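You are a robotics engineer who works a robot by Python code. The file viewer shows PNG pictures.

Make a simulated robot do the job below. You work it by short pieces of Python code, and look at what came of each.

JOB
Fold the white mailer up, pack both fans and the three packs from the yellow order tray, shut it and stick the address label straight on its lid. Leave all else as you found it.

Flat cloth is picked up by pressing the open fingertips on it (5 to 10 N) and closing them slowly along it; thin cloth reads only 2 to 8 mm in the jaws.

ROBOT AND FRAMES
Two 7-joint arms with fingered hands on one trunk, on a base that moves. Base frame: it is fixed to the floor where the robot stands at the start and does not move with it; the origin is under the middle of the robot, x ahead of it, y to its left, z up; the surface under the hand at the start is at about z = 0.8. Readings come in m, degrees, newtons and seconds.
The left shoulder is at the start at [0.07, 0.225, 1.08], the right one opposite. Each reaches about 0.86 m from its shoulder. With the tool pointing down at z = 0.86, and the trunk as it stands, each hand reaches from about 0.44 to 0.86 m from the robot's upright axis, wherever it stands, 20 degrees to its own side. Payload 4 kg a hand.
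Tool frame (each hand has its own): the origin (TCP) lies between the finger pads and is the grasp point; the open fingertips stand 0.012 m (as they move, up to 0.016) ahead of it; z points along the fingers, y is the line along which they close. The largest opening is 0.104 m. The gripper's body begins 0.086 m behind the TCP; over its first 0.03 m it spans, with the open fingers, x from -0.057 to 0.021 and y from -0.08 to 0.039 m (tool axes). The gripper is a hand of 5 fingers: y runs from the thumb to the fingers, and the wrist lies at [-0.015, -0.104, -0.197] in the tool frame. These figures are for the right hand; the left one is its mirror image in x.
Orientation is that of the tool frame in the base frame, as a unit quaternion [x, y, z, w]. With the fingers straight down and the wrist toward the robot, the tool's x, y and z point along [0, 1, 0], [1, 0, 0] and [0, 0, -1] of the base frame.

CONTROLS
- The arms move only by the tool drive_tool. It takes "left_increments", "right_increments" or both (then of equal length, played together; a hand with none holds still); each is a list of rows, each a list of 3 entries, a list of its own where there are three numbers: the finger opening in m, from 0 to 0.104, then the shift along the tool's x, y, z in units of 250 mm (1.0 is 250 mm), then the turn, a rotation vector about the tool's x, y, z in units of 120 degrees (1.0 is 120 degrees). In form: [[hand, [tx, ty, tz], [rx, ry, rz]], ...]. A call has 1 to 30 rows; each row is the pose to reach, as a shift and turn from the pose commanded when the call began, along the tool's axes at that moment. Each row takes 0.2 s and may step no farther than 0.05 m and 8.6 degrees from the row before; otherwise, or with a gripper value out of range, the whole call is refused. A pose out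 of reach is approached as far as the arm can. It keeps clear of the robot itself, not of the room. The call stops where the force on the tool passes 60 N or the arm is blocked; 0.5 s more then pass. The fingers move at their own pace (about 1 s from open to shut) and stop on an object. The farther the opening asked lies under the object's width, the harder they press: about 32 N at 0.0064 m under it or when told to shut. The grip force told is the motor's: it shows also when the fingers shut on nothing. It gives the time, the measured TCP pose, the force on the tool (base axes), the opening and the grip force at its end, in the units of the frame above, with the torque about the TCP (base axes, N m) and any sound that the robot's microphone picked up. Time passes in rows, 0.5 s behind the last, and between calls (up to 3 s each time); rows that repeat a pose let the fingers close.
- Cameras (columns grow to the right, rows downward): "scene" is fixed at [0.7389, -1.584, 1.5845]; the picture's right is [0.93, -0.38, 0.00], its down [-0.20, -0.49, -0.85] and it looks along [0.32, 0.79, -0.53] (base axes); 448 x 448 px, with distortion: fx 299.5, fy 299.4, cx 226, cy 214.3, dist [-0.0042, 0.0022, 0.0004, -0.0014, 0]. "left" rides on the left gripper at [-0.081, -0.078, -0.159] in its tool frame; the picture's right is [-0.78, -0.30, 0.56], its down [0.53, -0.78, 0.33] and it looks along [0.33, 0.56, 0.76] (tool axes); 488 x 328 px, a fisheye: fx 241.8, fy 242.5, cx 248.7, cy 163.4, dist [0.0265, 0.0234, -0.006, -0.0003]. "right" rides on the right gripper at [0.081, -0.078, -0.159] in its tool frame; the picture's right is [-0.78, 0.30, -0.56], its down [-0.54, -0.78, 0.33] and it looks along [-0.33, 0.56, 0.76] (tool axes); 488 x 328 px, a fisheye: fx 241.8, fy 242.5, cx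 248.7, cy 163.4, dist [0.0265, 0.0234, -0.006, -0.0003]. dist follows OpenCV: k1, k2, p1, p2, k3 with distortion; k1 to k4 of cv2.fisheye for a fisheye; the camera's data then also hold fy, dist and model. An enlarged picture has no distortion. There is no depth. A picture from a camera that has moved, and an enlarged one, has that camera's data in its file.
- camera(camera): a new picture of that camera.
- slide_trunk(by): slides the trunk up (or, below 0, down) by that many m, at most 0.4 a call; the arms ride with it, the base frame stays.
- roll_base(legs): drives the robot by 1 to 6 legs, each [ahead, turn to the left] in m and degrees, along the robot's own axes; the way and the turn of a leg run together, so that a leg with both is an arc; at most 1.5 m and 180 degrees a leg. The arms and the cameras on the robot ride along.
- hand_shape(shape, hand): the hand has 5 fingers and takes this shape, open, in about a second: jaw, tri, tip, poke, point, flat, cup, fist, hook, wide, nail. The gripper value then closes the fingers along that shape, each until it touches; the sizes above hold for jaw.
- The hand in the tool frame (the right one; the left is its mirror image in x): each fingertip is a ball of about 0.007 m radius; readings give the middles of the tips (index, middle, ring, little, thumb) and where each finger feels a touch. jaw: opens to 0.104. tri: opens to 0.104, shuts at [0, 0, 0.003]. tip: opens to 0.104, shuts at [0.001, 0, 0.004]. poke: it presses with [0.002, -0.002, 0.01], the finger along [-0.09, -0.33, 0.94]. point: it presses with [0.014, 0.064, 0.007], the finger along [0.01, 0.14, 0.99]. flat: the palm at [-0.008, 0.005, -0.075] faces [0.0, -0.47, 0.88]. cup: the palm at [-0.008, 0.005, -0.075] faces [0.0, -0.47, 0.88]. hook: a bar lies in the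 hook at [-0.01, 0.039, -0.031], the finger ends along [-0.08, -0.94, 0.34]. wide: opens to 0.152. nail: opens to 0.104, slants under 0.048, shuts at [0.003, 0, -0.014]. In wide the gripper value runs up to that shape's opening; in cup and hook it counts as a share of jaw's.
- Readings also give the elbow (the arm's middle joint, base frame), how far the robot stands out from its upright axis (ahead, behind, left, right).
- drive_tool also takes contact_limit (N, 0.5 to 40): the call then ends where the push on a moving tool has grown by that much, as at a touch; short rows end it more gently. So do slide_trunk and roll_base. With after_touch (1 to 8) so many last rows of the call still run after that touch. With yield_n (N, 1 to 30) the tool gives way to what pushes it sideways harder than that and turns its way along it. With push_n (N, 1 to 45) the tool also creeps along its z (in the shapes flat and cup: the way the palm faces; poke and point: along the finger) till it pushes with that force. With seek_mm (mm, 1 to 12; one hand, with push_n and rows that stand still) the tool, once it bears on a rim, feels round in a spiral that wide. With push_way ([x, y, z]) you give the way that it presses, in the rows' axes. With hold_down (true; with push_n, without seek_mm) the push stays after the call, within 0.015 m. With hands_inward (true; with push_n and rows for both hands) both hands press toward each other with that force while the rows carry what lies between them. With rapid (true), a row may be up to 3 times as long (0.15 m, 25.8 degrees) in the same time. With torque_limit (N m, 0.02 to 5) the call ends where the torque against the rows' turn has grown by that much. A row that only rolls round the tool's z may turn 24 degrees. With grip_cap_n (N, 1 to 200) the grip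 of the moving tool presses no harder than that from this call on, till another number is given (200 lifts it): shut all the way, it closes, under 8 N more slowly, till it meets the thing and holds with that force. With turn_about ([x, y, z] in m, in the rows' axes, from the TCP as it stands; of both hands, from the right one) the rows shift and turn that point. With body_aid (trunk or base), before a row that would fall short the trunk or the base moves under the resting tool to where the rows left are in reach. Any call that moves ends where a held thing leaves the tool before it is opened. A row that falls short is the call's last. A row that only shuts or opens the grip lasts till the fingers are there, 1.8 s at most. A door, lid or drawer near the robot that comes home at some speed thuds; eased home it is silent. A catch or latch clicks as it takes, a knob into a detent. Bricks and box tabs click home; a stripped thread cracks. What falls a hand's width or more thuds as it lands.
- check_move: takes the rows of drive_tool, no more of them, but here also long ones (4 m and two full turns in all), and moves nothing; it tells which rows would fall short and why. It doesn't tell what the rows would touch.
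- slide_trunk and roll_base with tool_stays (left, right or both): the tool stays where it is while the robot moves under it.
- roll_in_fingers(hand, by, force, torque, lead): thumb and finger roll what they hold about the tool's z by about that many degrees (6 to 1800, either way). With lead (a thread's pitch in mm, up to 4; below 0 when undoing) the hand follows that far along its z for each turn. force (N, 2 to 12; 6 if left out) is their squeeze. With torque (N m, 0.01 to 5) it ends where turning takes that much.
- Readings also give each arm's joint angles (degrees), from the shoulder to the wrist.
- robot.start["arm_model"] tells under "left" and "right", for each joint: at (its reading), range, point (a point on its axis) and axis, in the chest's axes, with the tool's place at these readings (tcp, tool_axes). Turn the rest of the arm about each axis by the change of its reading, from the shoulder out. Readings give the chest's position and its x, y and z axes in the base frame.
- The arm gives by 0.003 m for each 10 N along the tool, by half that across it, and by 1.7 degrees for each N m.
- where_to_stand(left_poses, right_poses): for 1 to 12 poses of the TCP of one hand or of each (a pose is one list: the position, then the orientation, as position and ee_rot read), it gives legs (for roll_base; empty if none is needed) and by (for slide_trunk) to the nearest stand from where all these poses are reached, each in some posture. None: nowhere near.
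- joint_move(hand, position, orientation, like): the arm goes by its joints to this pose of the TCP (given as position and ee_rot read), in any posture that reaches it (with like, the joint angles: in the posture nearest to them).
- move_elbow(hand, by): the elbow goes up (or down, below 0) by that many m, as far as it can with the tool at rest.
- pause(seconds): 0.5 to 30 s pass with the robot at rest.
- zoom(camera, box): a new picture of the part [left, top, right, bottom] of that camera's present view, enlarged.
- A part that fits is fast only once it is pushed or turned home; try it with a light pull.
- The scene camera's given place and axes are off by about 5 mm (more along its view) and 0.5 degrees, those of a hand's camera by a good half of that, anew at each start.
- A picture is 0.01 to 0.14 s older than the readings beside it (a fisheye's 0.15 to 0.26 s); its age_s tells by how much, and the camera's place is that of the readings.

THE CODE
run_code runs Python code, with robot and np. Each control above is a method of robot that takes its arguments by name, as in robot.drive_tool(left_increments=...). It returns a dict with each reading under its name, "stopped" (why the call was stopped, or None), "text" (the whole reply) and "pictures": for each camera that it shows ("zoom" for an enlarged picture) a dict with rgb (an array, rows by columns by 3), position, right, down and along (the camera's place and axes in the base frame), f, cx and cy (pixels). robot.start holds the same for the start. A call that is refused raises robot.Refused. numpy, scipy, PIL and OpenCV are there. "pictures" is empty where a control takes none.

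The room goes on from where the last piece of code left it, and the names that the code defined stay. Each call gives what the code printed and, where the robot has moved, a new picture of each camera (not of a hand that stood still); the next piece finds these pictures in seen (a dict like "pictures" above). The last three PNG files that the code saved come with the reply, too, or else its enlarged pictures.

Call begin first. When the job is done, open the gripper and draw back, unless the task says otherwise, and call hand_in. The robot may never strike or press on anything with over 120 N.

Request:
begin()

```text
The code runs in /workdir/runs/start0.
time_s: 0.0
left_position: [0.5676, 0.1809, 1.0652]
left_ee_rot: [0.707, 0.708, 0.0, -0.001]
left_force: [0.4, 0.1, -0.3]
left_moment: [0.0, 0.0, 0.04]
left_width: 0.1037
left_finger_force: 0.2
left_shape: jaw
left_fingertips: [[-0.0061, 0.0585, 0.0036], [0.0108, 0.0591, 0.0045], [0.0279, 0.0605, -0.0004], [0.0422, 0.0573, -0.0192], [0.0005, -0.0587, 0.0019]]
left_joint angles: [77.8, 29.6, -36.9, 101.6, 49.8, -115.2, 42.4]
left_elbow: [0.3585, 0.3796, 1.0325]
right_position: [0.5585, -0.2873, 1.0562]
right_ee_rot: [0.707, 0.707, 0.001, 0.0]
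right_force: [-1.0, -0.1, -0.8]
right_moment: [-0.02, -0.02, -0.01]
right_width: 0.1037
right_finger_force: 0.0
right_shape: jaw
right_fingertips: [[0.0058, 0.0584, 0.0028], [-0.0112, 0.0594, 0.0039], [-0.0278, 0.0596, -0.0004], [-0.0429, 0.0577, -0.019], [0.0001, -0.0589, 0.0021]]
right_joint angles: [84.6, 54.0, -50.3, 103.3, -112.2, 98.2, -140.8]
right_elbow: [0.2787, -0.482, 1.0744]
trunk travel left (down, up): [-0.575, 0.365]
robot x, y, heading: [-0.0001, 0.0021, 0.2]
stands out: [0.645, 0.27, 0.456, 0.563]
chest position: [0.0006, -0.0007, 1.0799]
chest axes: [[1.0, 0.0, -0.0002], [0.0, 1.0, 0.0001], [0.0002, -0.0001, 1.0]]
at 0 s; pictures: scene, right, left
```

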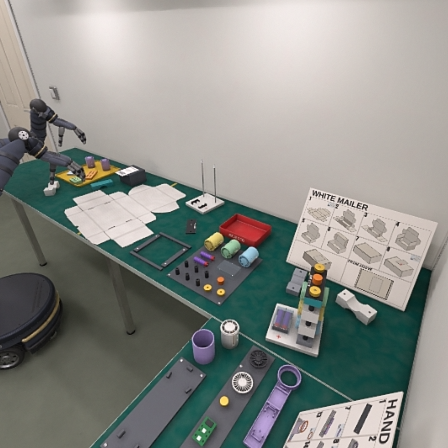

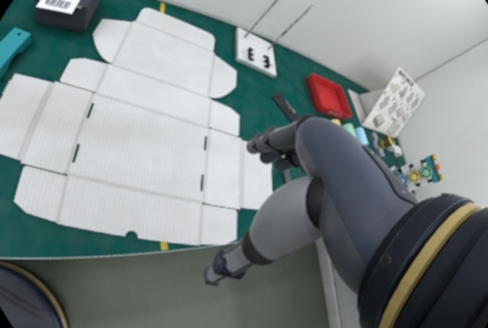

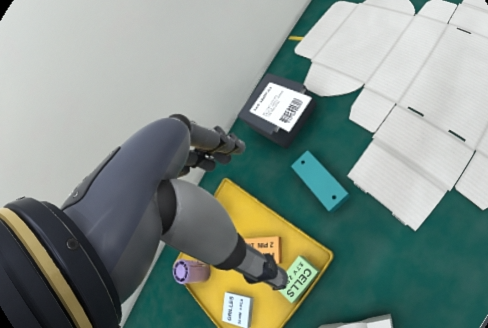

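```python
print(robot.start.keys())
for k,v in robot.start['pictures'].items():
    print(k,{a:(b if a!='rgb' else b.shape) for a,b in v.items()})
print(robot.start['arm_model'])
r=robot.zoom(camera='scene',box=[285,180,440,320])
r=robot.zoom(camera='scene',box=[30,130,200,270])
```

```text
dict_keys(['stopped', 'text', 'time_s', 'left_position', 'left_ee_rot', 'left_force', 'left_moment', 'left_width', 'left_finger_force', 'left_shape', 'left_fingertips', 'left_joint angles', 'left_elbow', 'right_position', 'right_ee_rot', 'right_force', 'right_moment', 'right_width', 'right_finger_force', 'right_shape', 'right_fingertips', 'right_joint angles', 'right_elbow', 'trunk travel left (down, up)', 'robot x, y, heading', 'stands out', 'chest position', 'chest axes', 'pictures', 'arm_model'])
scene {'position': array([ 0.7389, -1.584 ,  1.5845]), 'right': array([ 0.9257, -0.3784,  0.    ]), 'down': array([-0.1987, -0.486 , -0.8511]), 'along': array([ 0.322 ,  0.7878, -0.525 ]), 'f': 299.5, 'cx': 226.0, 'cy': 214.3, 'fy': 299.4, 'dist': array([-0.0042,  0.0022,  0.0004, -0.0014,  0.    ]), 'model': 'radial', 'age_s': 0.094, 'rgb': (448, 448, 3)}
right {'position': array([ 0.4814, -0.2068,  1.2149]), 'right': array([ 0.2953, -0.7756,  0.5579]), 'down': array([-0.7762, -0.5352, -0.3334]), 'along': array([ 0.5571, -0.3346, -0.7601]), 'f': 241.8, 'cx': 248.7, 'cy': 163.4, 'fy': 242.5, 'dist': array([ 0.0265,  0.0234, -0.006 , -0.0003]), 'model': 'fisheye', 'age_s': 0.223, 'rgb': (328, 488, 3)}
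left {'position': array([0.4904, 0.1001, 1.224 ]), 'right': array([-0.2966, -0.7755, -0.5573]), 'down': array([-0.7769,  0.5354, -0.3315]), 'along': array([ 0.5555,  0.3346, -0.7613]), 'f': 241.8, 'cx': 248.7, 'cy': 163.4, 'fy': 242.5, 'dist': array([ 0.0265,  0.0234, -0.006 , -0.0003]), 'model': 'fisheye', 'age_s': 0.17, 'rgb': (328, 488, 3)}
{'left': {'at': [77.82, 29.58, -36.89, 101.56, 49.79, -115.17, 42.43], 'range': [[-66.0, 170.0], [-23.0, 147.0], [-147.0, 147.0], [2.0, 144.0], [-164.0, 164.0], [-115.0, 115.0], [-172.0, 172.0]], 'point': [[0.0698, 0.1551, 0.0001], [0.0698, 0.2251, 0.0001], [0.154, 0.2739, -0.0181], [0.3595, 0.3775, -0.046], [0.4056, 0.3245, 0.0268], [0.4644, 0.1959, 0.1831], [0.4974, 0.1959, 0.1392]], 'axis': [[0.0, -1.0, 0.0001], [0.2108, 0.0, 0.9775], [-0.8501, -0.4936, 0.1833], [0.2594, -0.6956, -0.67], [-0.2786, 0.6104, -0.7415], [-0.5387, -0.7385, -0.4055], [-0.6012, -0.0003, 0.7991]], 'slides': [False, False, False, False, False, False, False], 'tcp': [0.5687, 0.1809, -0.0142], 'tool_axes': [[-0.0007, 1.0, -0.0002], [1.0, 0.0007, -0.0008], [-0.0008, -0.0002, -1.0]]}, 'right': {'at': [84.6, 53.97, -50.29, 103.27, -112.17, 98.16, -140.79], 'range': [[-66.0, 170.0], [-23.0, 147.0], [-147.0, 147.0], [2.0, 144.0], [-164.0, 164.0], [-115.0, 115.0], [-172.0, 172.0]], 'point': [[0.0698, -0.1549, 0.0001], [0.0698, -0.2249, 0.0001], [0.1278, -0.305, -0.0054], [0.2766, -0.4828, -0.0066], [0.3434, -0.4343, 0.052], [0.4545, -0.3024, 0.1732], [0.4876, -0.3024, 0.1293]], 'axis': [[0.0, -1.0, 0.0001], [-0.0939, 0.0, -0.9956], [0.5856, -0.8087, -0.0552], [-0.4422, -0.3757, 0.8144], [0.5269, 0.6261, 0.5749], [-0.5053, 0.7746, -0.3804], [0.6017, 0.0002, -0.7987]], 'slides': [False, False, False, False, False, False, False], 'tcp': [0.5589, -0.2873, -0.024], 'tool_axes':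 [[-0.0004, 1.0, 0.0], [1.0, 0.0004, -0.0002], [-0.0002, 0.0, -1.0]]}}
at 0 s; pictures: 002_zoom.png, 003_zoom.png
```

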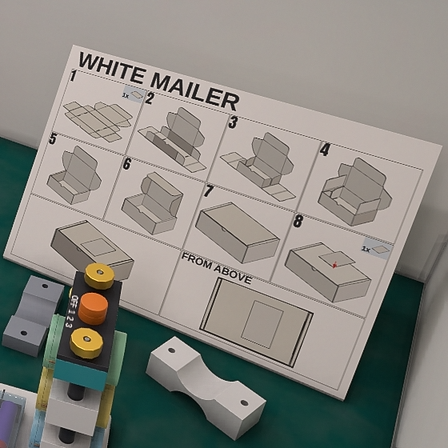

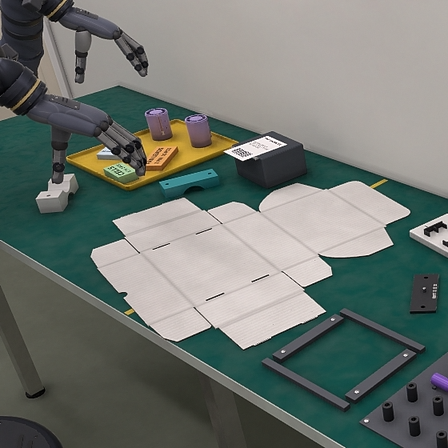

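```python
from PIL import Image
def Z(cam,box,name,s=2):
    r=robot.zoom(camera=cam,box=box)
    p=r['pictures']['zoom']
    im=Image.fromarray(p['rgb']); im=im.resize((im.width*s,im.height*s),Image.LANCZOS); im.save(name)
    return p
p=Z('scene',[298,195,362,259],'a.png')
p=Z('scene',[355,205,425,275],'b.png')
p=Z('scene',[335,255,410,315],'c.png')
```

```text
at 0 s; pictures: a.png, b.png, c.png
```

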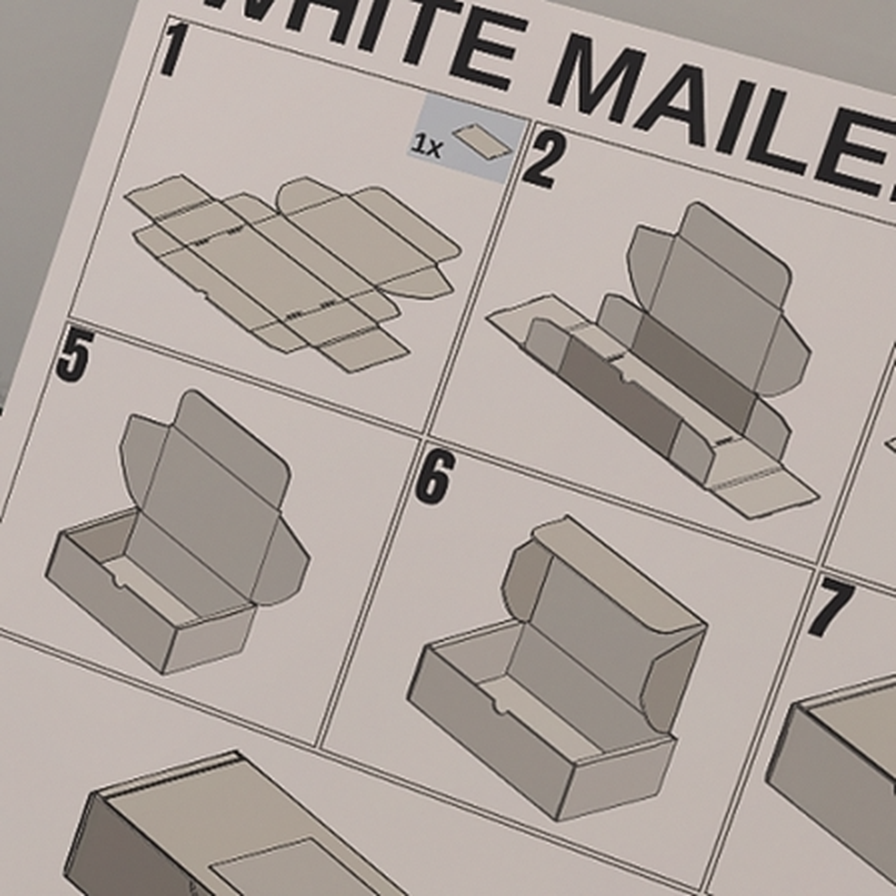

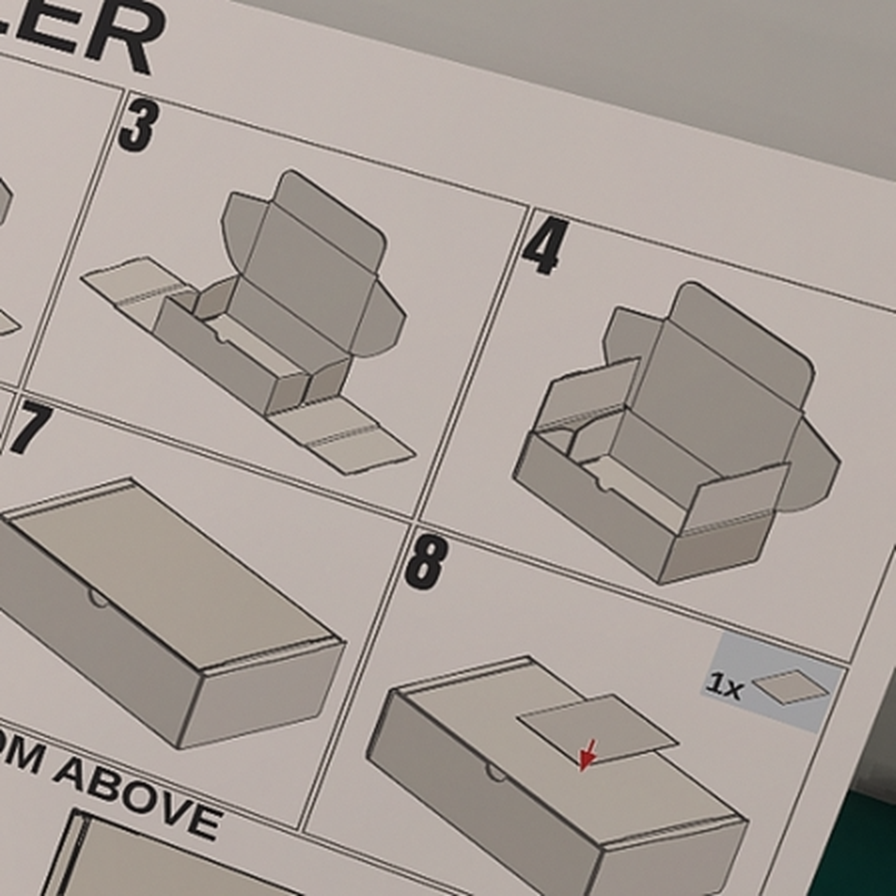

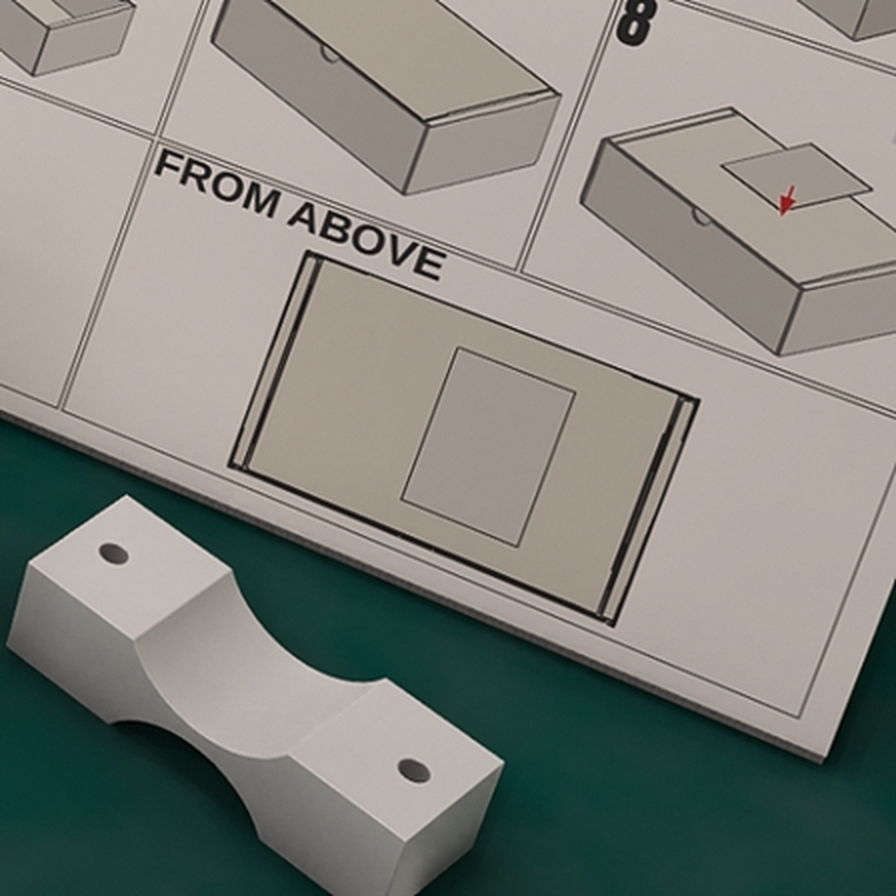

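```python
import cv2
from scipy.spatial.transform import Rotation as Rot, Slerp
from PIL import ImageDraw
def proj(p,P):
    P=np.atleast_2d(np.asarray(P,float))-p['position']
    x=P@p['right'];y=P@p['down'];z=P@p['along']
    fy=p.get('fy',p['f']); m=p.get('model',None); d=p.get('dist',None)
    if m=='fisheye':
        r=np.hypot(x,y); th=np.arctan2(r,z)
        td=th*(1+d[0]*th**2+d[1]*th**4+d[2]*th**6+d[3]*th**8)
        s=td/np.maximum(r,1e-9); u=x*s; v=y*s
    else:
        z=np.where(z<1e-4,1e-4,z)
        u=x/z; v=y/z
        if m=='radial':
            r2=u*u+v*v; k=1+d[0]*r2+d[1]*r2**2+d[4]*r2**3
            u,v=u*k+2*d[2]*u*v+d[3]*(r2+2*u*u), v*k+d[2]*(r2+2*v*v)+2*d[3]*u*v
    return np.stack([u*p['f']+p['cx'],v*fy+p['cy']],-1)
def ray(p,uv):
    fy=p.get('fy',p['f']); m=p.get('model',None); d=p.get('dist',None)
    u=(uv[0]-p['cx'])/p['f']; v=(uv[1]-p['cy'])/fy
    if m=='fisheye':
        td=np.hypot(u,v); th=td
        for i in range(20): th=td/(1+d[0]*th**2+d[1]*th**4+d[2]*th**6+d[3]*th**8)
        c=np.array([u/max(td,1e-9)*np.sin(th),v/max(td,1e-9)*np.sin(th),np.cos(th)])
    else:
        if m=='radial':
            u0,v0=u,v
            for i in range(10):
                r2=u*u+v*v; k=1+d[0]*r2+d[1]*r2**2+d[4]*r2**3
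                u,v=(u0-(2*d[2]*u*v+d[3]*(r2+2*u*u)))/k,(v0-(d[2]*(r2+2*v*v)+2*d[3]*u*v))/k
        c=np.array([u,v,1.]); c/=np.linalg.norm(c)
    w=c[0]*p['right']+c[1]*p['down']+c[2]*p['along']
    return w/np.linalg.norm(w)
def onz(p,uv,z):
    d=ray(p,uv); return p['position']+d*(z-p['position'][2])/d[2]
def tri(*obs):
    A=np.zeros((3,3));b=np.zeros(3)
    for p,uv in obs:
        d=ray(p,uv);M=np.eye(3)-np.outer(d,d);A+=M;b+=M@p['position']
    X=np.linalg.solve(A,b)
    return X,[round(float(np.linalg.norm(np.cross(ray(p,uv),X-p['position']))),4) for p,uv in obs]
def ortho(p,xr,yr,z,res=0.001,name=None,grid=0.05):
    # up = +x, left = +y
    xs=np.arange(xr[1],xr[0],-res); ys=np.arange(yr[1],yr[0],-res)
    Y,X=np.meshgrid(ys,xs); P=np.stack([X.ravel(),Y.ravel(),np.full(X.size,z)],-1)
    uv=proj(p,P).astype(np.float32)
    im=cv2.remap(p['rgb'],uv[:,0].reshape(X.shape),uv[:,1].reshape(X.shape),cv2.INTER_CUBIC)
    I=Image.fromarray(im)
    if grid:
        D=ImageDraw.Draw(I)
        for x in np.arange(np.ceil(xr[0]/grid)*grid,xr[1],grid):
            r=(xr[1]-x)/res; D.text((2,r-5),'%.2f'%x,fill=(255,0,0))
            for y in np.arange(np.ceil(yr[0]/grid)*grid,yr[1],grid):
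                c=(yr[1]-y)/res; D.line([c-3,r,c+3,r],fill=(255,0,0)); D.line([c,r-3,c,r+3],fill=(255,0,0))
        for y in np.arange(np.ceil(yr[0]/grid)*grid,yr[1],grid):
            c=(yr[1]-y)/res; D.text((c-10,2),'%.2f'%y,fill=(255,0,0))
    if name: I.save(name)
    return I
S=robot.start['pictures']
ortho(S['right'],(0.4,1.1),(-0.55,0.35),0.8,name='a.png')
ortho(S['left'],(0.4,1.1),(-0.4,0.6),0.8,name='b.png')
r=robot.zoom(camera='scene',box=[30,130,200,270]); pz=r['pictures']['zoom']
ortho(pz,(0.4,1.1),(-0.55,0.6),0.8,name='c.png')
```

```text
at 0 s; pictures: a.png, b.png, c.png
```

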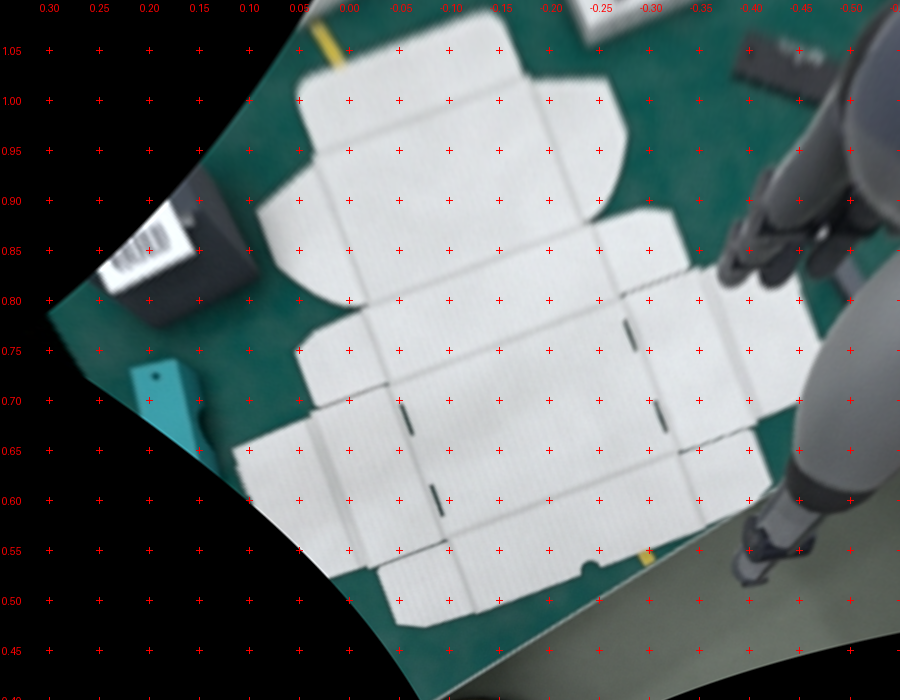

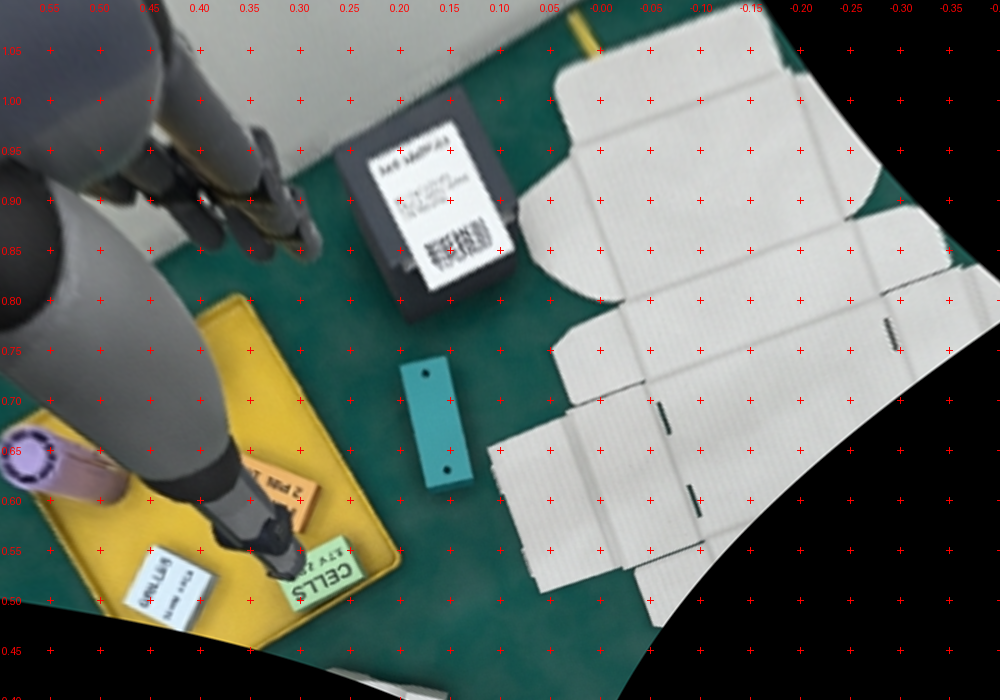

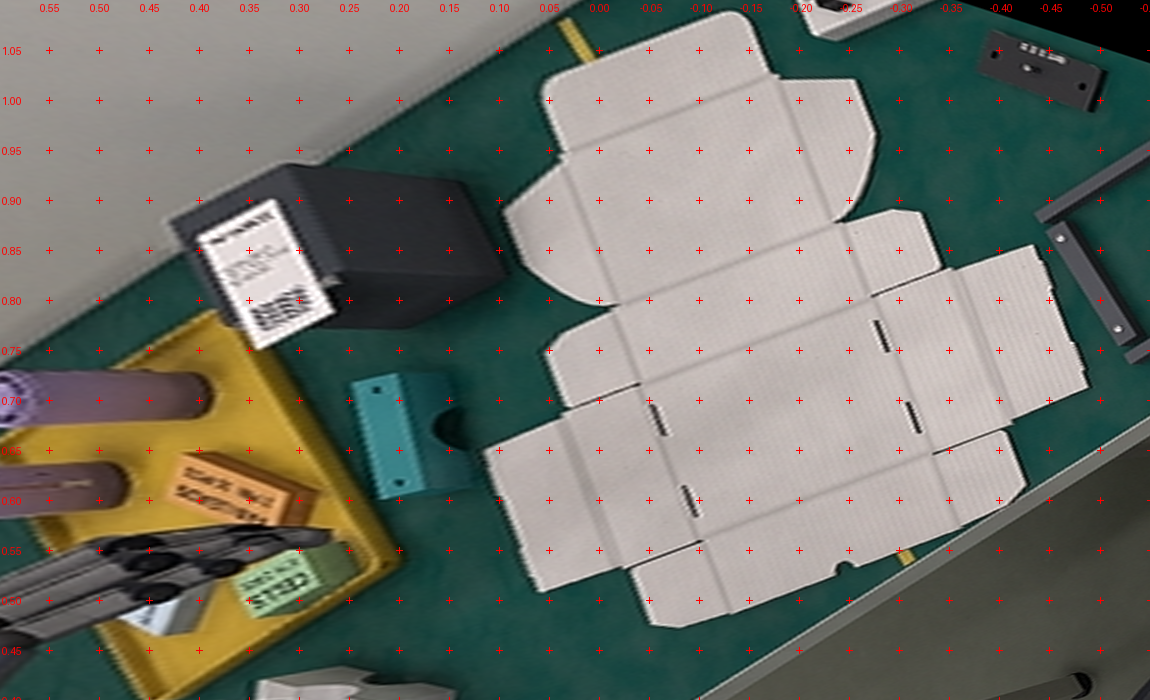

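```python
p1=Z('scene',[50,140,160,200],'a.png')
p2=Z('scene',[0,180,170,400],'b.png')
p3=Z('left',[150,150,350,328],'c.png')
print({k:v for k,v in p1.items() if k!='rgb'},p1['rgb'].shape)
```

```text
{'position': array([ 0.7389, -1.584 ,  1.5845]), 'right': array([ 0.9257, -0.3784,  0.    ]), 'down': array([-0.1987, -0.486 , -0.8511]), 'along': array([ 0.322 ,  0.7878, -0.525 ]), 'f': 1221.6, 'cx': 716.9, 'cy': 404.8, 'age_s': 0.094} (448, 448, 3)
at 0 s; pictures: a.png, b.png, c.png
```

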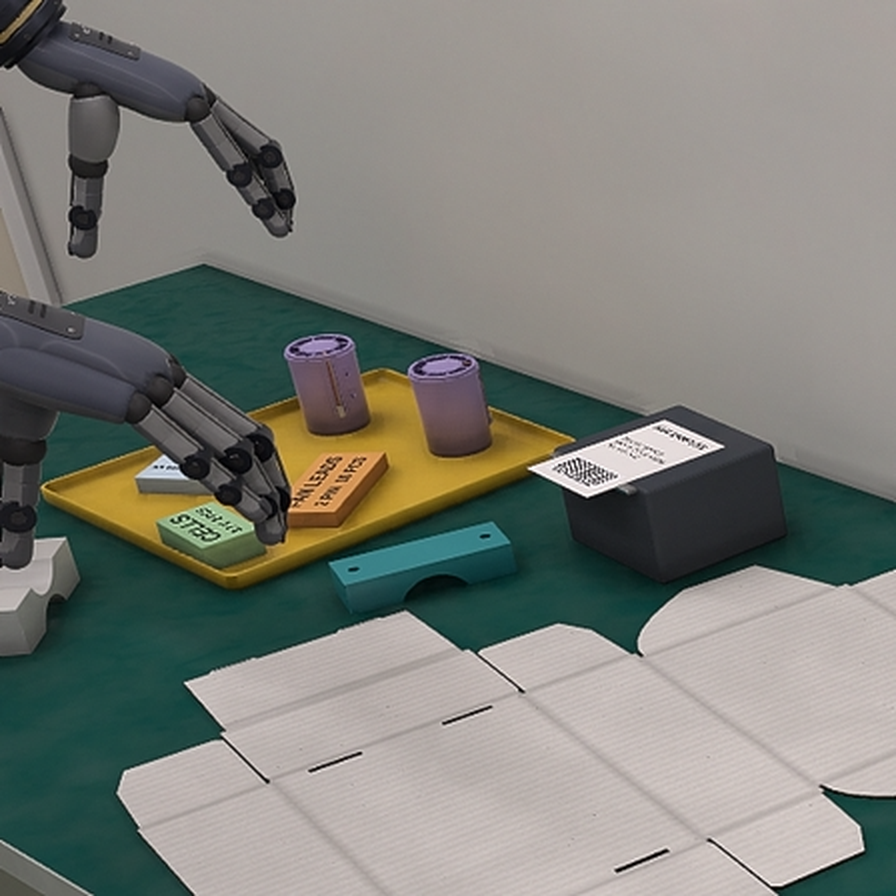

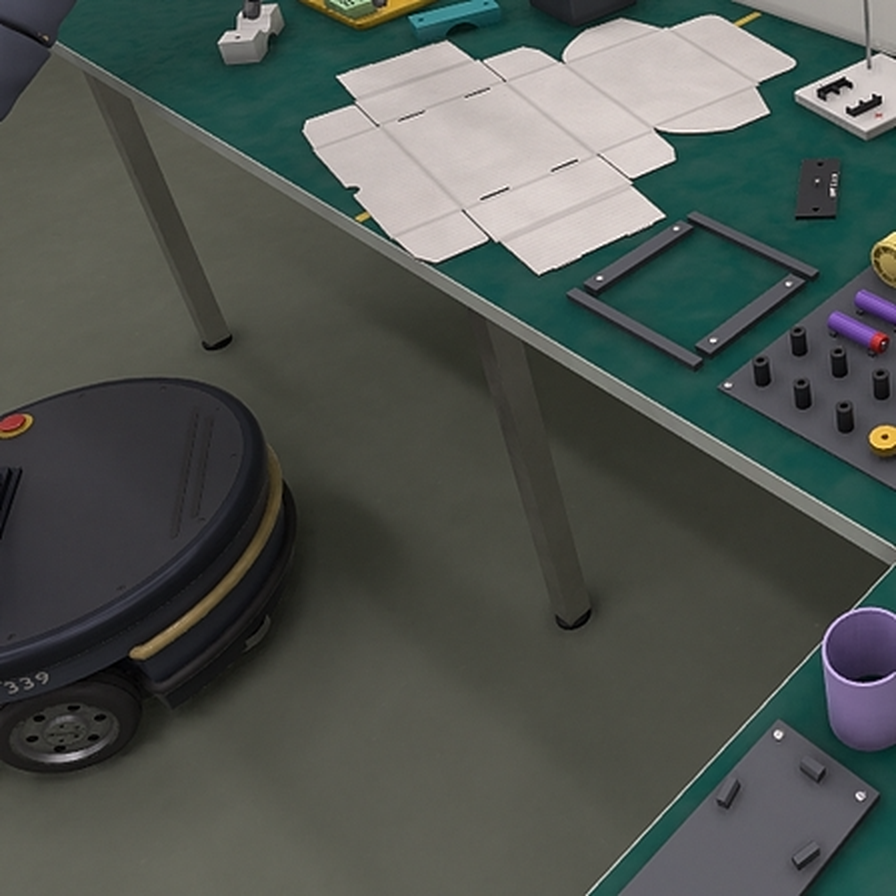

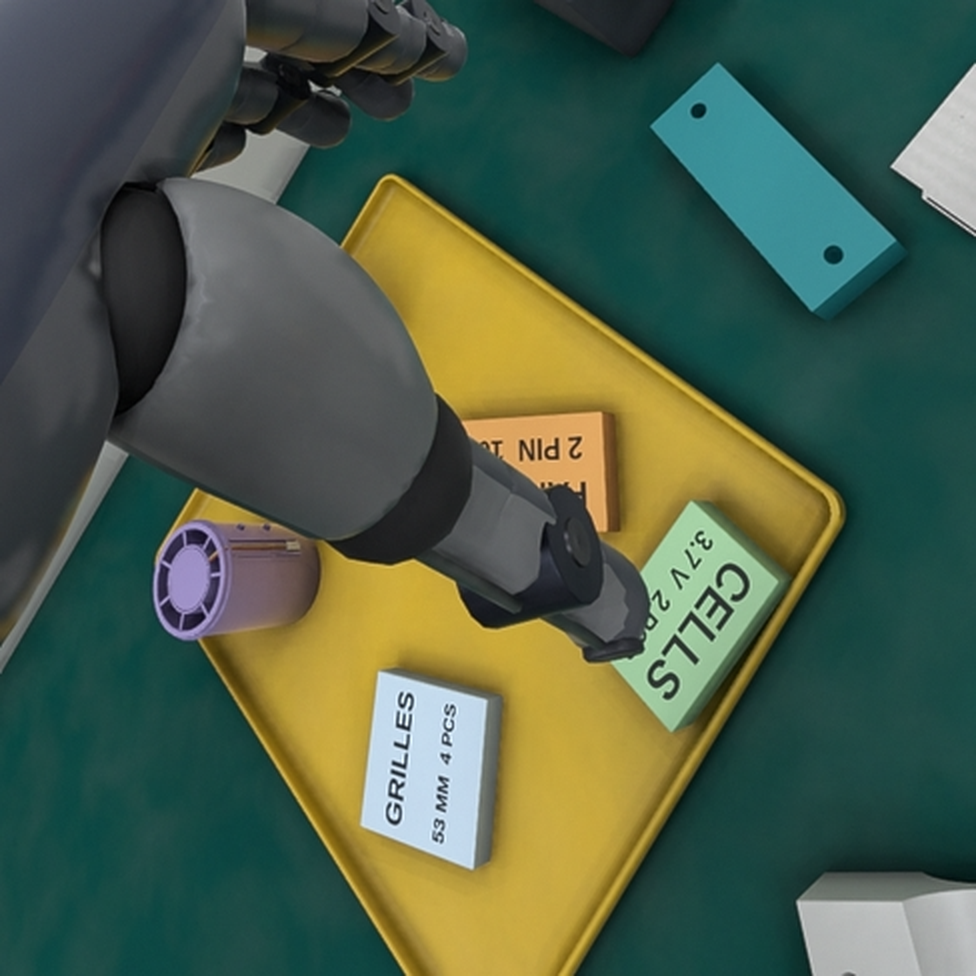

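```python
import time
ps=S['scene']
print('legs',onz(p2,(574/2,625/2),0),onz(p2,(217/2,345/2),0))
print('edge',onz(p2,(60/2,45/2),0.8),onz(p2,(890/2,545/2),0.8))
print('other table',onz(p2,(890/2,568/2),0.8),onz(p2,(587/2,893/2),0.8))
print('base front',onz(p2,(290/2,520/2),0.1))
ortho(ps,(-0.3,1.6),(-1.5,1.0),0.8,res=0.0025,name='a.png',grid=0.2)
```

```text
legs [ 6.47470724e-01 -2.74708528e-01  2.22044605e-16] [0.08618626 0.63568106 0.        ]
edge [0.14799066 0.30444501 0.8       ] [ 0.93616447 -0.9552192   0.8       ]
other table [ 0.92875094 -0.97620288  0.8       ] [ 0.67645197 -1.1339484   0.8       ]
base front [0.27243405 0.00058642 0.1       ]
at 0 s; pictures: a.png
```

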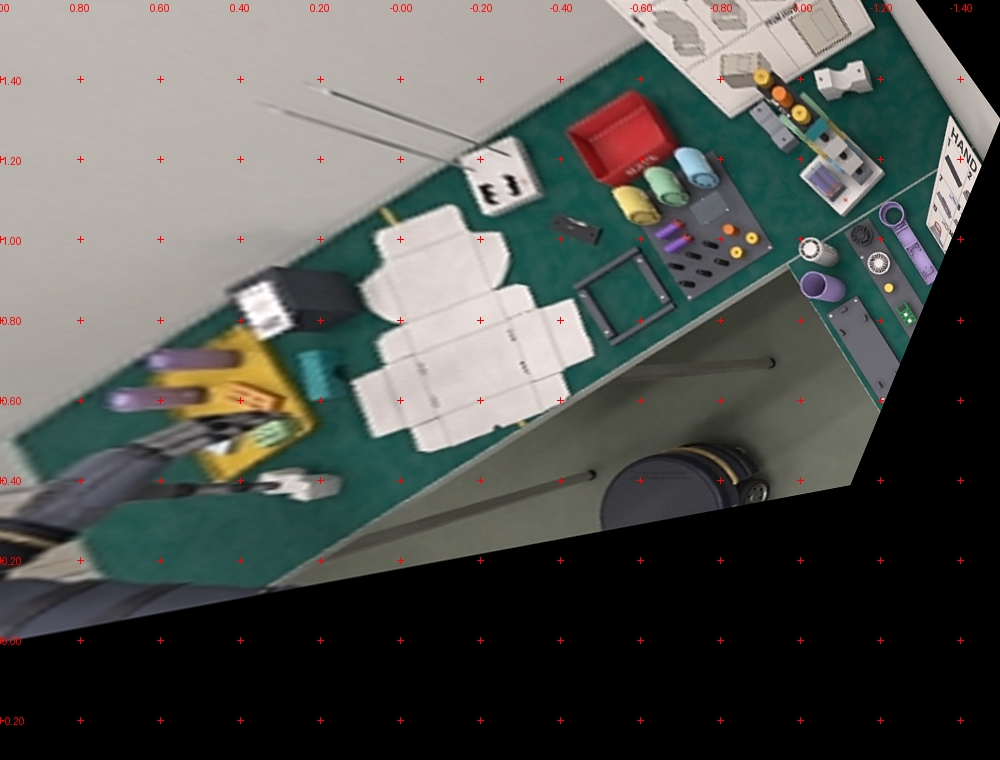

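```python
ST=dict(robot.start)
CMD={}
def upd(r):
    global ST
    for k,v in r.items():
        if k!='pictures': ST[k]=v
    return r
def pose(h): return np.array(ST[h+'_position'],float),Rot.from_quat(ST[h+'_ee_rot'])
def sync(hs=('left','right')):
    for h in hs: CMD[h]=pose(h)
r=upd(robot.slide_trunk(by=0.12))
r=upd(robot.roll_base(legs=[[0,-70.3],[0.414,0],[0,90.8]]))
print(r['text'])
```

```text
time_s: 11.7
left_position: [0.6021, -0.0102, 1.1861]
left_ee_rot: [0.562, 0.827, -0.001, -0.001]
left_force: [0.6, -0.3, 0.7]
left_moment: [-0.02, -0.02, -0.03]
left_width: 0.1037
left_finger_force: 0.1
left_shape: jaw
left_fingertips: [[-0.0061, 0.0585, 0.0036], [0.0108, 0.0591, 0.0045], [0.0279, 0.0605, -0.0004], [0.0422, 0.0573, -0.0192], [0.0005, -0.0587, 0.0019]]
left_joint angles: [78.2, 29.4, -36.8, 101.2, 49.9, -115.4, 42.3]
left_elbow: [0.3371, 0.0924, 1.1545]
right_position: [0.7635, -0.449, 1.1754]
right_ee_rot: [0.563, 0.827, 0.0, 0.0]
right_force: [0.4, 0.2, 0.5]
right_moment: [0.01, -0.01, 0.02]
right_width: 0.1037
right_finger_force: 0.1
right_shape: jaw
right_fingertips: [[0.0058, 0.0584, 0.0028], [-0.0112, 0.0594, 0.0039], [-0.0278, 0.0596, -0.0004], [-0.0429, 0.0577, -0.019], [0.0001, -0.0589, 0.0021]]
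right_joint angles: [84.8, 53.8, -50.1, 103.0, -112.2, 98.5, -141.0]
right_elbow: [0.5712, -0.7321, 1.1914]
trunk travel left (down, up): [-0.693, 0.247]
robot x, y, heading: [0.1377, -0.3847, 21.4]
stands out: [0.645, 0.27, 0.455, 0.562]
chest position: [0.1381, -0.3871, 1.1975]
chest axes: [[0.9307, 0.3657, -0.0002], [-0.3657, 0.9307, 0.0005], [0.0003, -0.0004, 1.0]]
at 12 s; pictures: scene, right, left
```

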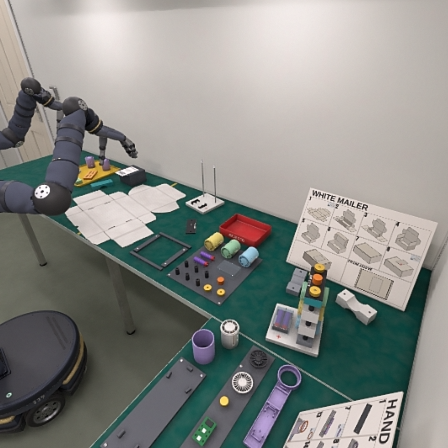

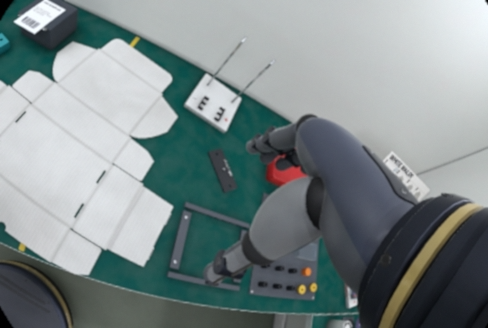

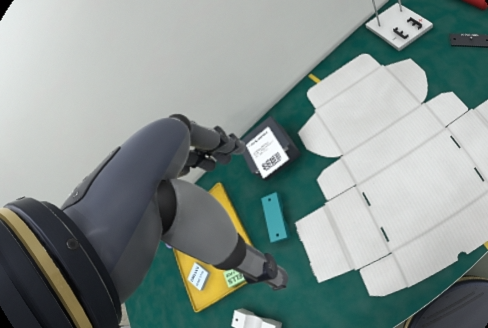

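```python
TH=np.radians(20.5); O=np.array([0.683,-0.187,0.8]); RW=Rot.from_euler('z',TH)
def W2B(p): return RW.apply(np.asarray(p,float))+O
def B2W(p): return RW.inv().apply(np.asarray(p,float)-O)
def camW(p):
    q=dict(p); q['position']=B2W(p['position'])
    for k in('right','down','along'): q[k]=RW.inv().apply(p[k])
    return q
def zoomW(cam,box): return camW(robot.zoom(camera=cam,box=[int(round(b)) for b in box])['pictures']['zoom'])
def camnow(cam): return camW(robot.camera(camera=cam)['pictures'][cam])
def zoomat(cam,P,size,pic=None):
    pic=pic or camnow(cam); c=proj(pic,P)[0]; H,Wd=pic['rgb'].shape[:2]
    size=min(size,H); c=np.clip(c,[size/2,size/2],[Wd-size/2,H-size/2])
    return zoomW(cam,[c[0]-size/2,c[1]-size/2,c[0]+size/2,c[1]+size/2])
def save(p,name,s=2):
    im=Image.fromarray(p['rgb']); im=im.resize((int(im.width*s),int(im.height*s)),Image.LANCZOS); im.save(name); return im
pl=zoomat('left',[0.05,0.0,0],260); pr=zoomat('right',[0.05,0,0],260)
print(pl['rgb'].shape)
ortho(pl,(-0.22,0.45),(-0.33,0.33),0.002,res=0.0006,name='a.png')
ortho(pr,(-0.22,0.45),(-0.33,0.33),0.002,res=0.0006,name='b.png')
```

```text
(488, 488, 3)
at 12 s; pictures: a.png, b.png
```

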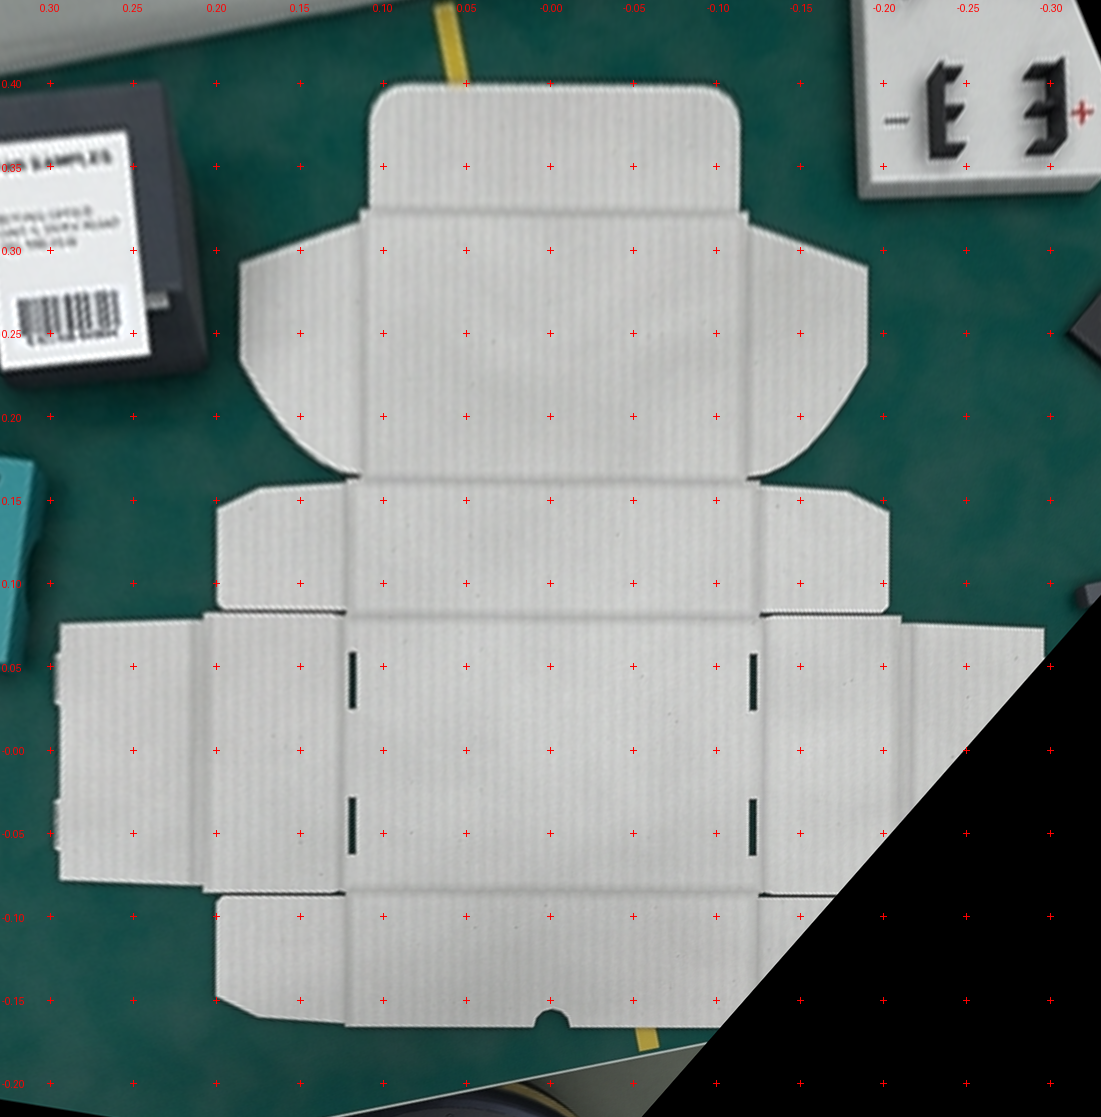

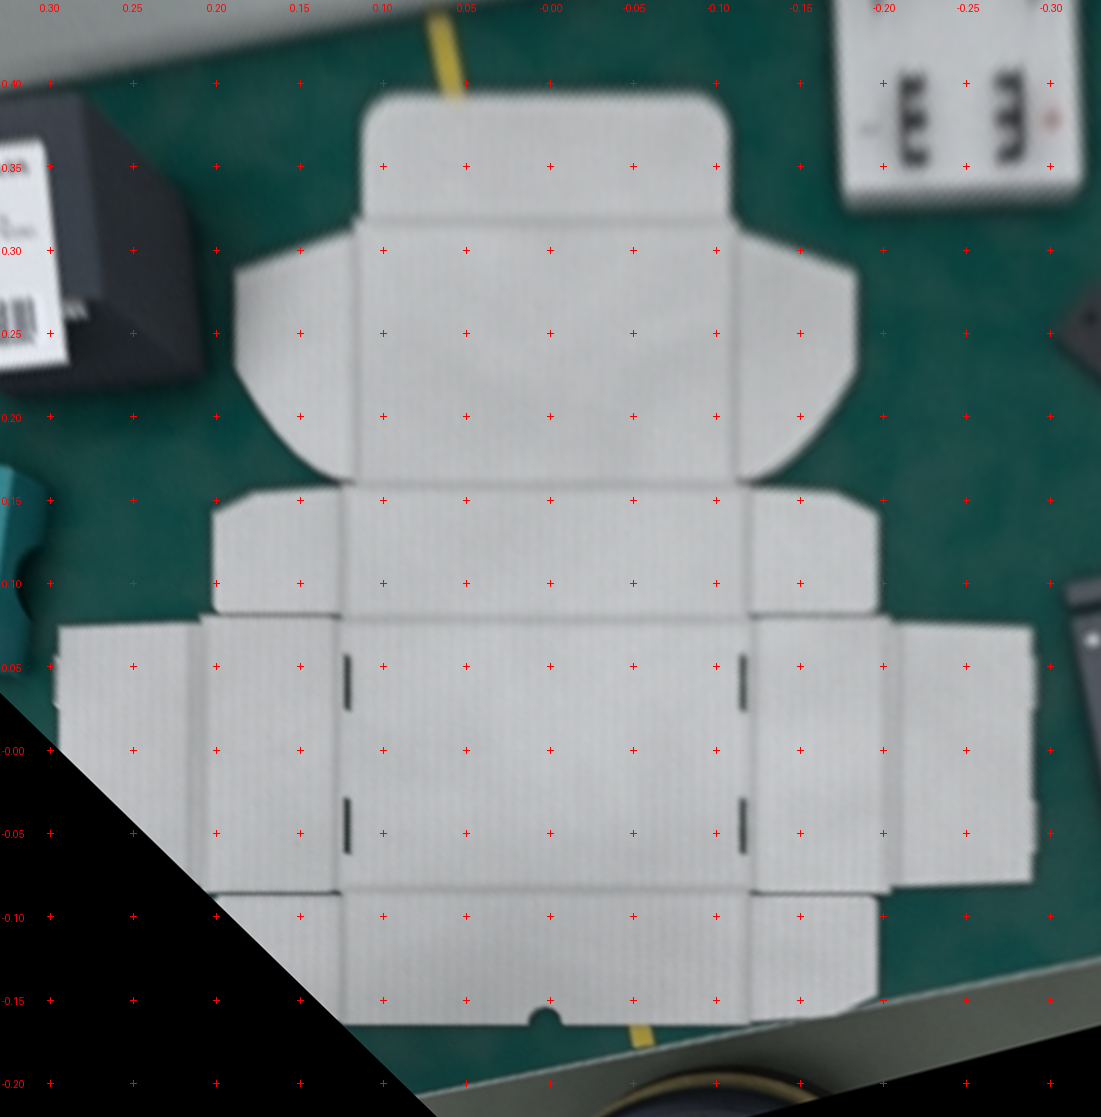

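```python
R0=Rot.from_matrix(np.array([[0,1,0],[1,0,0],[0,0,-1.]]).T)
def ori(yaw=0,pitch=0,roll=0):
    # W frame. pitch>0: fingers (tool z) swing forward/up; pitch<0: wrist comes up over the tool. roll>0: fingers swing to the left
    return Rot.from_euler('z',yaw,degrees=True)*Rot.from_euler('x',roll,degrees=True)*Rot.from_euler('y',-pitch,degrees=True)*R0
def poseW(h):
    p,R=pose(h); return B2W(p),RW.inv()*R
def angles(R):
    e=(R*R0.inv()).as_euler('ZXY',degrees=True); return np.round([e[0],-e[2],e[1]],1)
CW={}; GW={'left':0.104,'right':0.104}
def sync(hs=('left','right')):
    if isinstance(hs,str): hs=(hs,)
    for h in hs: CW[h]=poseW(h)
def tipsW(h):
    p,R=poseW(h); return p+R.apply(np.array(ST[h+'_fingertips']))
def FW(h): return RW.inv().apply(ST[h+'_force'])
def show(hs=('left','right')):
    if isinstance(hs,str): hs=(hs,)
    for h in hs:
        p,R=poseW(h)
        print(h[0].upper(),'p',np.round(p,4),'ypr',angles(R),'F',np.round(FW(h),1),'w',ST[h+'_width'],'gf',ST[h+'_finger_force'],ST[h+'_shape'],'q',np.round(ST[h+'_joint angles']).astype(int).tolist(),'err',np.round((p-CW[h][0])*1000,1))
KNOWN=('time_s','left_','right_','trunk travel','robot x','stands out','chest ')
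def extra(r):
    for l in r['text'].split('\n'):
        if not l.startswith(KNOWN) or 'touch' in l: print('  >>',l)
def interp(start,wps,step,astep):
    out=[]; p0,Ra,w0=start
    for (p,R,w) in wps:
        n=max(1,int(np.ceil(max(np.linalg.norm(p-p0)/step,np.degrees((Ra.inv()*R).magnitude())/astep)-1e-6)))
        rv=(Ra.inv()*R).as_rotvec()
        for i in range(1,n+1): out.append((p0+(p-p0)*i/n,Ra*Rot.from_rotvec(rv*i/n),w))
        p0,Ra,w0=p,R,w
    return out
def torows(h,seq):
    p0,Ra=CW[h]
    return [[float(w),(Ra.inv().apply(p-p0)/0.25).tolist(),(np.degrees((Ra.inv()*R).as_rotvec())/120).tolist()] for p,R,w in seq]
def norm_wps(h,wps):
    if isinstance(wps,tuple): wps=[wps]
    out=[]; p,R=CW[h]; w=GW[h]
    for x in wps:
        x=tuple(x)+(None,)*(3-len(x))
        if x[0] is not None: p=np.array(x[0],float)
        if x[1] is not None: R=x[1]
        if x[2] is not None: w=x[2]
        out.append((p,R,w))
    return out
def play(seqs,verbose=True,**kw):
    n=max(len(s) for s in seqs.values())
    for h in seqs: seqs[h]=seqs[h]+[seqs[h][-1]]*(n-len(seqs[h]))
    for i in range(0,n,30):
        a={h+'_increments':torows(h,s[i:i+30]) for h,s in seqs.items()}
        r=upd(robot.drive_tool(**a,**kw))
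        for h,s in seqs.items():
            e=s[i:i+30][-1]; CW[h]=(e[0],e[1]); GW[h]=e[2]
        if verbose: extra(r)
        if r['stopped'] or 'push_n' in kw or 'yield_n' in kw:
            sync(list(seqs))
        if r['stopped']:
            print('STOPPED',r['stopped']); break
    if verbose: show(list(seqs))
    return r
def go(L=None,R=None,step=0.03,astep=7,hold=0,verbose=True,**kw):
    seqs={}
    for h,w in(('left',L),('right',R)):
        if w is None: continue
        s=interp(CW[h]+(GW[h],),norm_wps(h,w),step,astep); seqs[h]=s+[s[-1]]*hold
    return play(seqs,verbose,**kw)
def go1(h,w,**kw): return go(**{('L' if h=='left' else 'R'):w},**kw)
# arm model
AM=robot.start['arm_model']
def fk(h,q):
    m=AM[h]; Rm=np.eye(3); t=np.zeros(3); pts=[]; axs=[]
    for i in range(7):
        a=np.array(m['axis'][i]); a=a/np.linalg.norm(a); c=np.array(m['point'][i])
        pts.append(Rm@c+t); axs.append(Rm@a)
        Ri=Rot.from_rotvec(a*np.radians(q[i]-m['at'][i])).as_matrix()
        t=Rm@(c-Ri@c)+t; Rm=Rm@Ri
    return Rm@np.array(m['tcp'])+t, Rm@np.array(m['tool_axes']).T, np.array(pts), np.array(axs)
def chestW():
    return B2W(ST['chest position']), RW.inv()*Rot.from_matrix(np.array(ST['chest axes']).T)
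def ik(h,p,R,q0=None,chest=None,it=80):
    cp,cR=chest or chestW(); pt=cR.inv().apply(np.array(p)-cp); Rt=(cR.inv()*R)
    rg=np.array(AM[h]['range']); q=np.array(q0 if q0 is not None else ST[h+'_joint angles'],float)
    for k in range(it):
        x,Rm,pts,axs=fk(h,q)
        e=np.r_[pt-x,0.25*(Rt*Rot.from_matrix(Rm).inv()).as_rotvec()]
        if np.linalg.norm(e)<3e-4: break
        J=np.vstack([np.cross(axs,x-pts).T,0.25*axs.T]); act=np.ones(7)
        for _ in range(3):
            Ja=J*act; dq=np.degrees(Ja.T@np.linalg.solve(Ja@Ja.T+1e-4*np.eye(6),e))
            bad=((q<=rg[:,0]+1e-6)&(dq<0))|((q>=rg[:,1]-1e-6)&(dq>0))
            if not bad.any(): break
            act[bad]=0
        dq*=min(1,15/max(np.abs(dq).max(),1e-9)); q=np.clip(q+dq,rg[:,0],rg[:,1])
    return q,float(np.linalg.norm(e))
sync(); show()
for h in('left','right'):
    x,Rm,pts,axs=fk(h,ST[h+'_joint angles']); cp,cR=chestW(); print(cp+cR.apply(x),angles(cR*Rot.from_matrix(Rm)))
print(chestW()[0])
for h,s in(('left',1),('right',-1)):
  for yaw in(30,0,-30,-60,-90,-120):
    for pit in(-45,0,30):
        q,e=ik(h,[0,s*0.12,0.03],ori(s*yaw,pit)); print(h,yaw,pit,np.round(q).astype(int),round(e,3))
```

```text
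L p [-0.0139  0.1939  0.3861] ypr [ 1.1 -0.2  0. ] F [ 0.5 -0.5  0.7] w 0.1037 gf 0.1 jaw q [78, 29, -37, 101, 50, -115, 42] err [0. 0. 0.]
R p [-0.0164 -0.2736  0.3754] ypr [ 1. -0.  0.] F [0.4 0.  0.5] w 0.1037 gf 0.1 jaw q [85, 54, -50, 103, -112, 98, -141] err [0. 0. 0.]
[-0.01475542  0.19365898  0.38600816] [ 1.  -0.1 -0. ]
[-0.01668537 -0.2752442   0.3755225 ] [ 0.9 -0.  -0. ]
[-0.58046917  0.0033999   0.3975    ]
left 30 -45 [ 57  12 -47  54  50 -99  57] 0.0
left 30 0 [ 45  19 -59  92  11 -96  80] 0.0
left 30 30 [ 40  18 -73  94 -24 -97  92] 0.0
left 0 -45 [ 62   7 -52  44  51 -98  27] 0.0
left 0 0 [ 42  27 -55  97  20 -78  52] 0.0
left 0 30 [ 27  31 -58 105 -22 -61  71] 0.0
left -30 -45 [ 65   4 -60  41  53 -96   0] 0.0
left -30 0 [ 41  31 -50  94  40 -64  15] 0.0
left -30 30 [ 24  38 -46 101  18 -27  27] 0.0
left -60 -45 [ 65   5 -66  47  55 -95 -23] 0.0
left -60 0 [ 44  29 -47  83  66 -65 -28] 0.0
left -60 30 [ 30  36 -40  84  99 -40 -61] 0.0
left -90 -45 [ 65   8 -72  58  56 -94 -45] 0.0
left -90 0 [ 51  23 -47  67  81 -79 -65] 0.0
left -90 30 [ 43  22 -32  53 104 -80 -90] 0.0
left -120 -45 [ 64  13 -76  70  57 -92 -67] 0.0
left -120 0 [ 60  14 -50  46  85 -95 -98] 0.0
left -120 30 [  67    5  -40    5   96 -108 -123] 0.028
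right 30 -45 [  63   21  -64   58 -112   92 -117] 0.0
right 30 0 [  56   27  -74   94 -157   93  -88] 0.0
right 30 30 [  79   17 -123   97 -162   99  -47] 0.0
right 0 -45 [  67   15  -70   49 -111   92 -148] 0.0
right 0 0 [  53   36  -71   99 -152   73 -115] 0.0
right 0 30 [  98   12 -147  106 -164   74  -39] 0.035
right -30 -45 [  79   12  -99   48  -90   82 -172] 0.003
right -30 0 [  52   40  -67   96 -134   55 -154] 0.0
right -30 30 [  23   42  -46  103 -164   25 -148] 0.0
right -60 -45 [  94   18 -123   70  -87   66 -172] 0.092
right -60 0 [  98   36 -133   93  -98   14 -172] 0.057
right -60 30 [  89   41 -138   85 -118  -28 -157] 0.0
right -90 -45 [ 106    4 -147   92  -97   40 -172] 0.097
right -90 0 [  97   24 -147   72 -164  -37 -118] 0.045
right -90 30 [  87   26 -146   56 -148  -64 -132] 0.0
right -120 -45 [ 106    7 -147  103 -125   40 -172] 0.123
right -120 0 [  71    5 -147    2 -164  -97 -126] 0.083
right -120 30 [  74   11 -143   17 -163 -101 -129] 0.021
at 12 s; pictures: none, as the robot has not moved
```

```python
def jmove(h,p,R,like=None):
    kw=dict(hand=h,position=W2B(p).tolist(),orientation=(RW*R).as_quat().tolist())
    if like is not None: kw['like']=[float(x) for x in like]
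    r=upd(robot.joint_move(**kw)); extra(r); sync(h); show(h); return r
def shape(h,s):
    r=upd(robot.hand_shape(shape=s,hand=h)); GW[h]=0.104; extra(r); return r
q,e=ik('right',[-0.12,-0.25,0.30],ori(0,0),q0=[60,30,-50,103,40,-98,39]); print(q,e)
jmove('right',[-0.12,-0.25,0.30],ori(0,0),q)
go(L=([0.1,0.05,0.2],ori(0,0)))
```

```text
[  55.48928526   54.46124596  -25.27194076  130.85283756   61.49657418
 -109.6180345    50.26415824] 8.662005246447648e-06
R p [-0.1204 -0.2505  0.2992] ypr [-0.1  0.3 -0.1] F [-0.6  0.7 -0.1] w 0.1039 gf 0.1 jaw q [61, 60, -34, 131, 65, -103, 54] err [0. 0. 0.]
  >> left joints allow a turn about the tool's z of: [90.0, -70.0]
L p [0.098  0.0517 0.2013] ypr [-0.1 -0.1 -0.1] F [-0.1 -0.2 -0.3] w 0.1037 gf 0.1 jaw q [73, 13, -62, 74, 38, -84, 49] err [-2.   1.7  1.3]
at 19 s; pictures: scene, right, left
```

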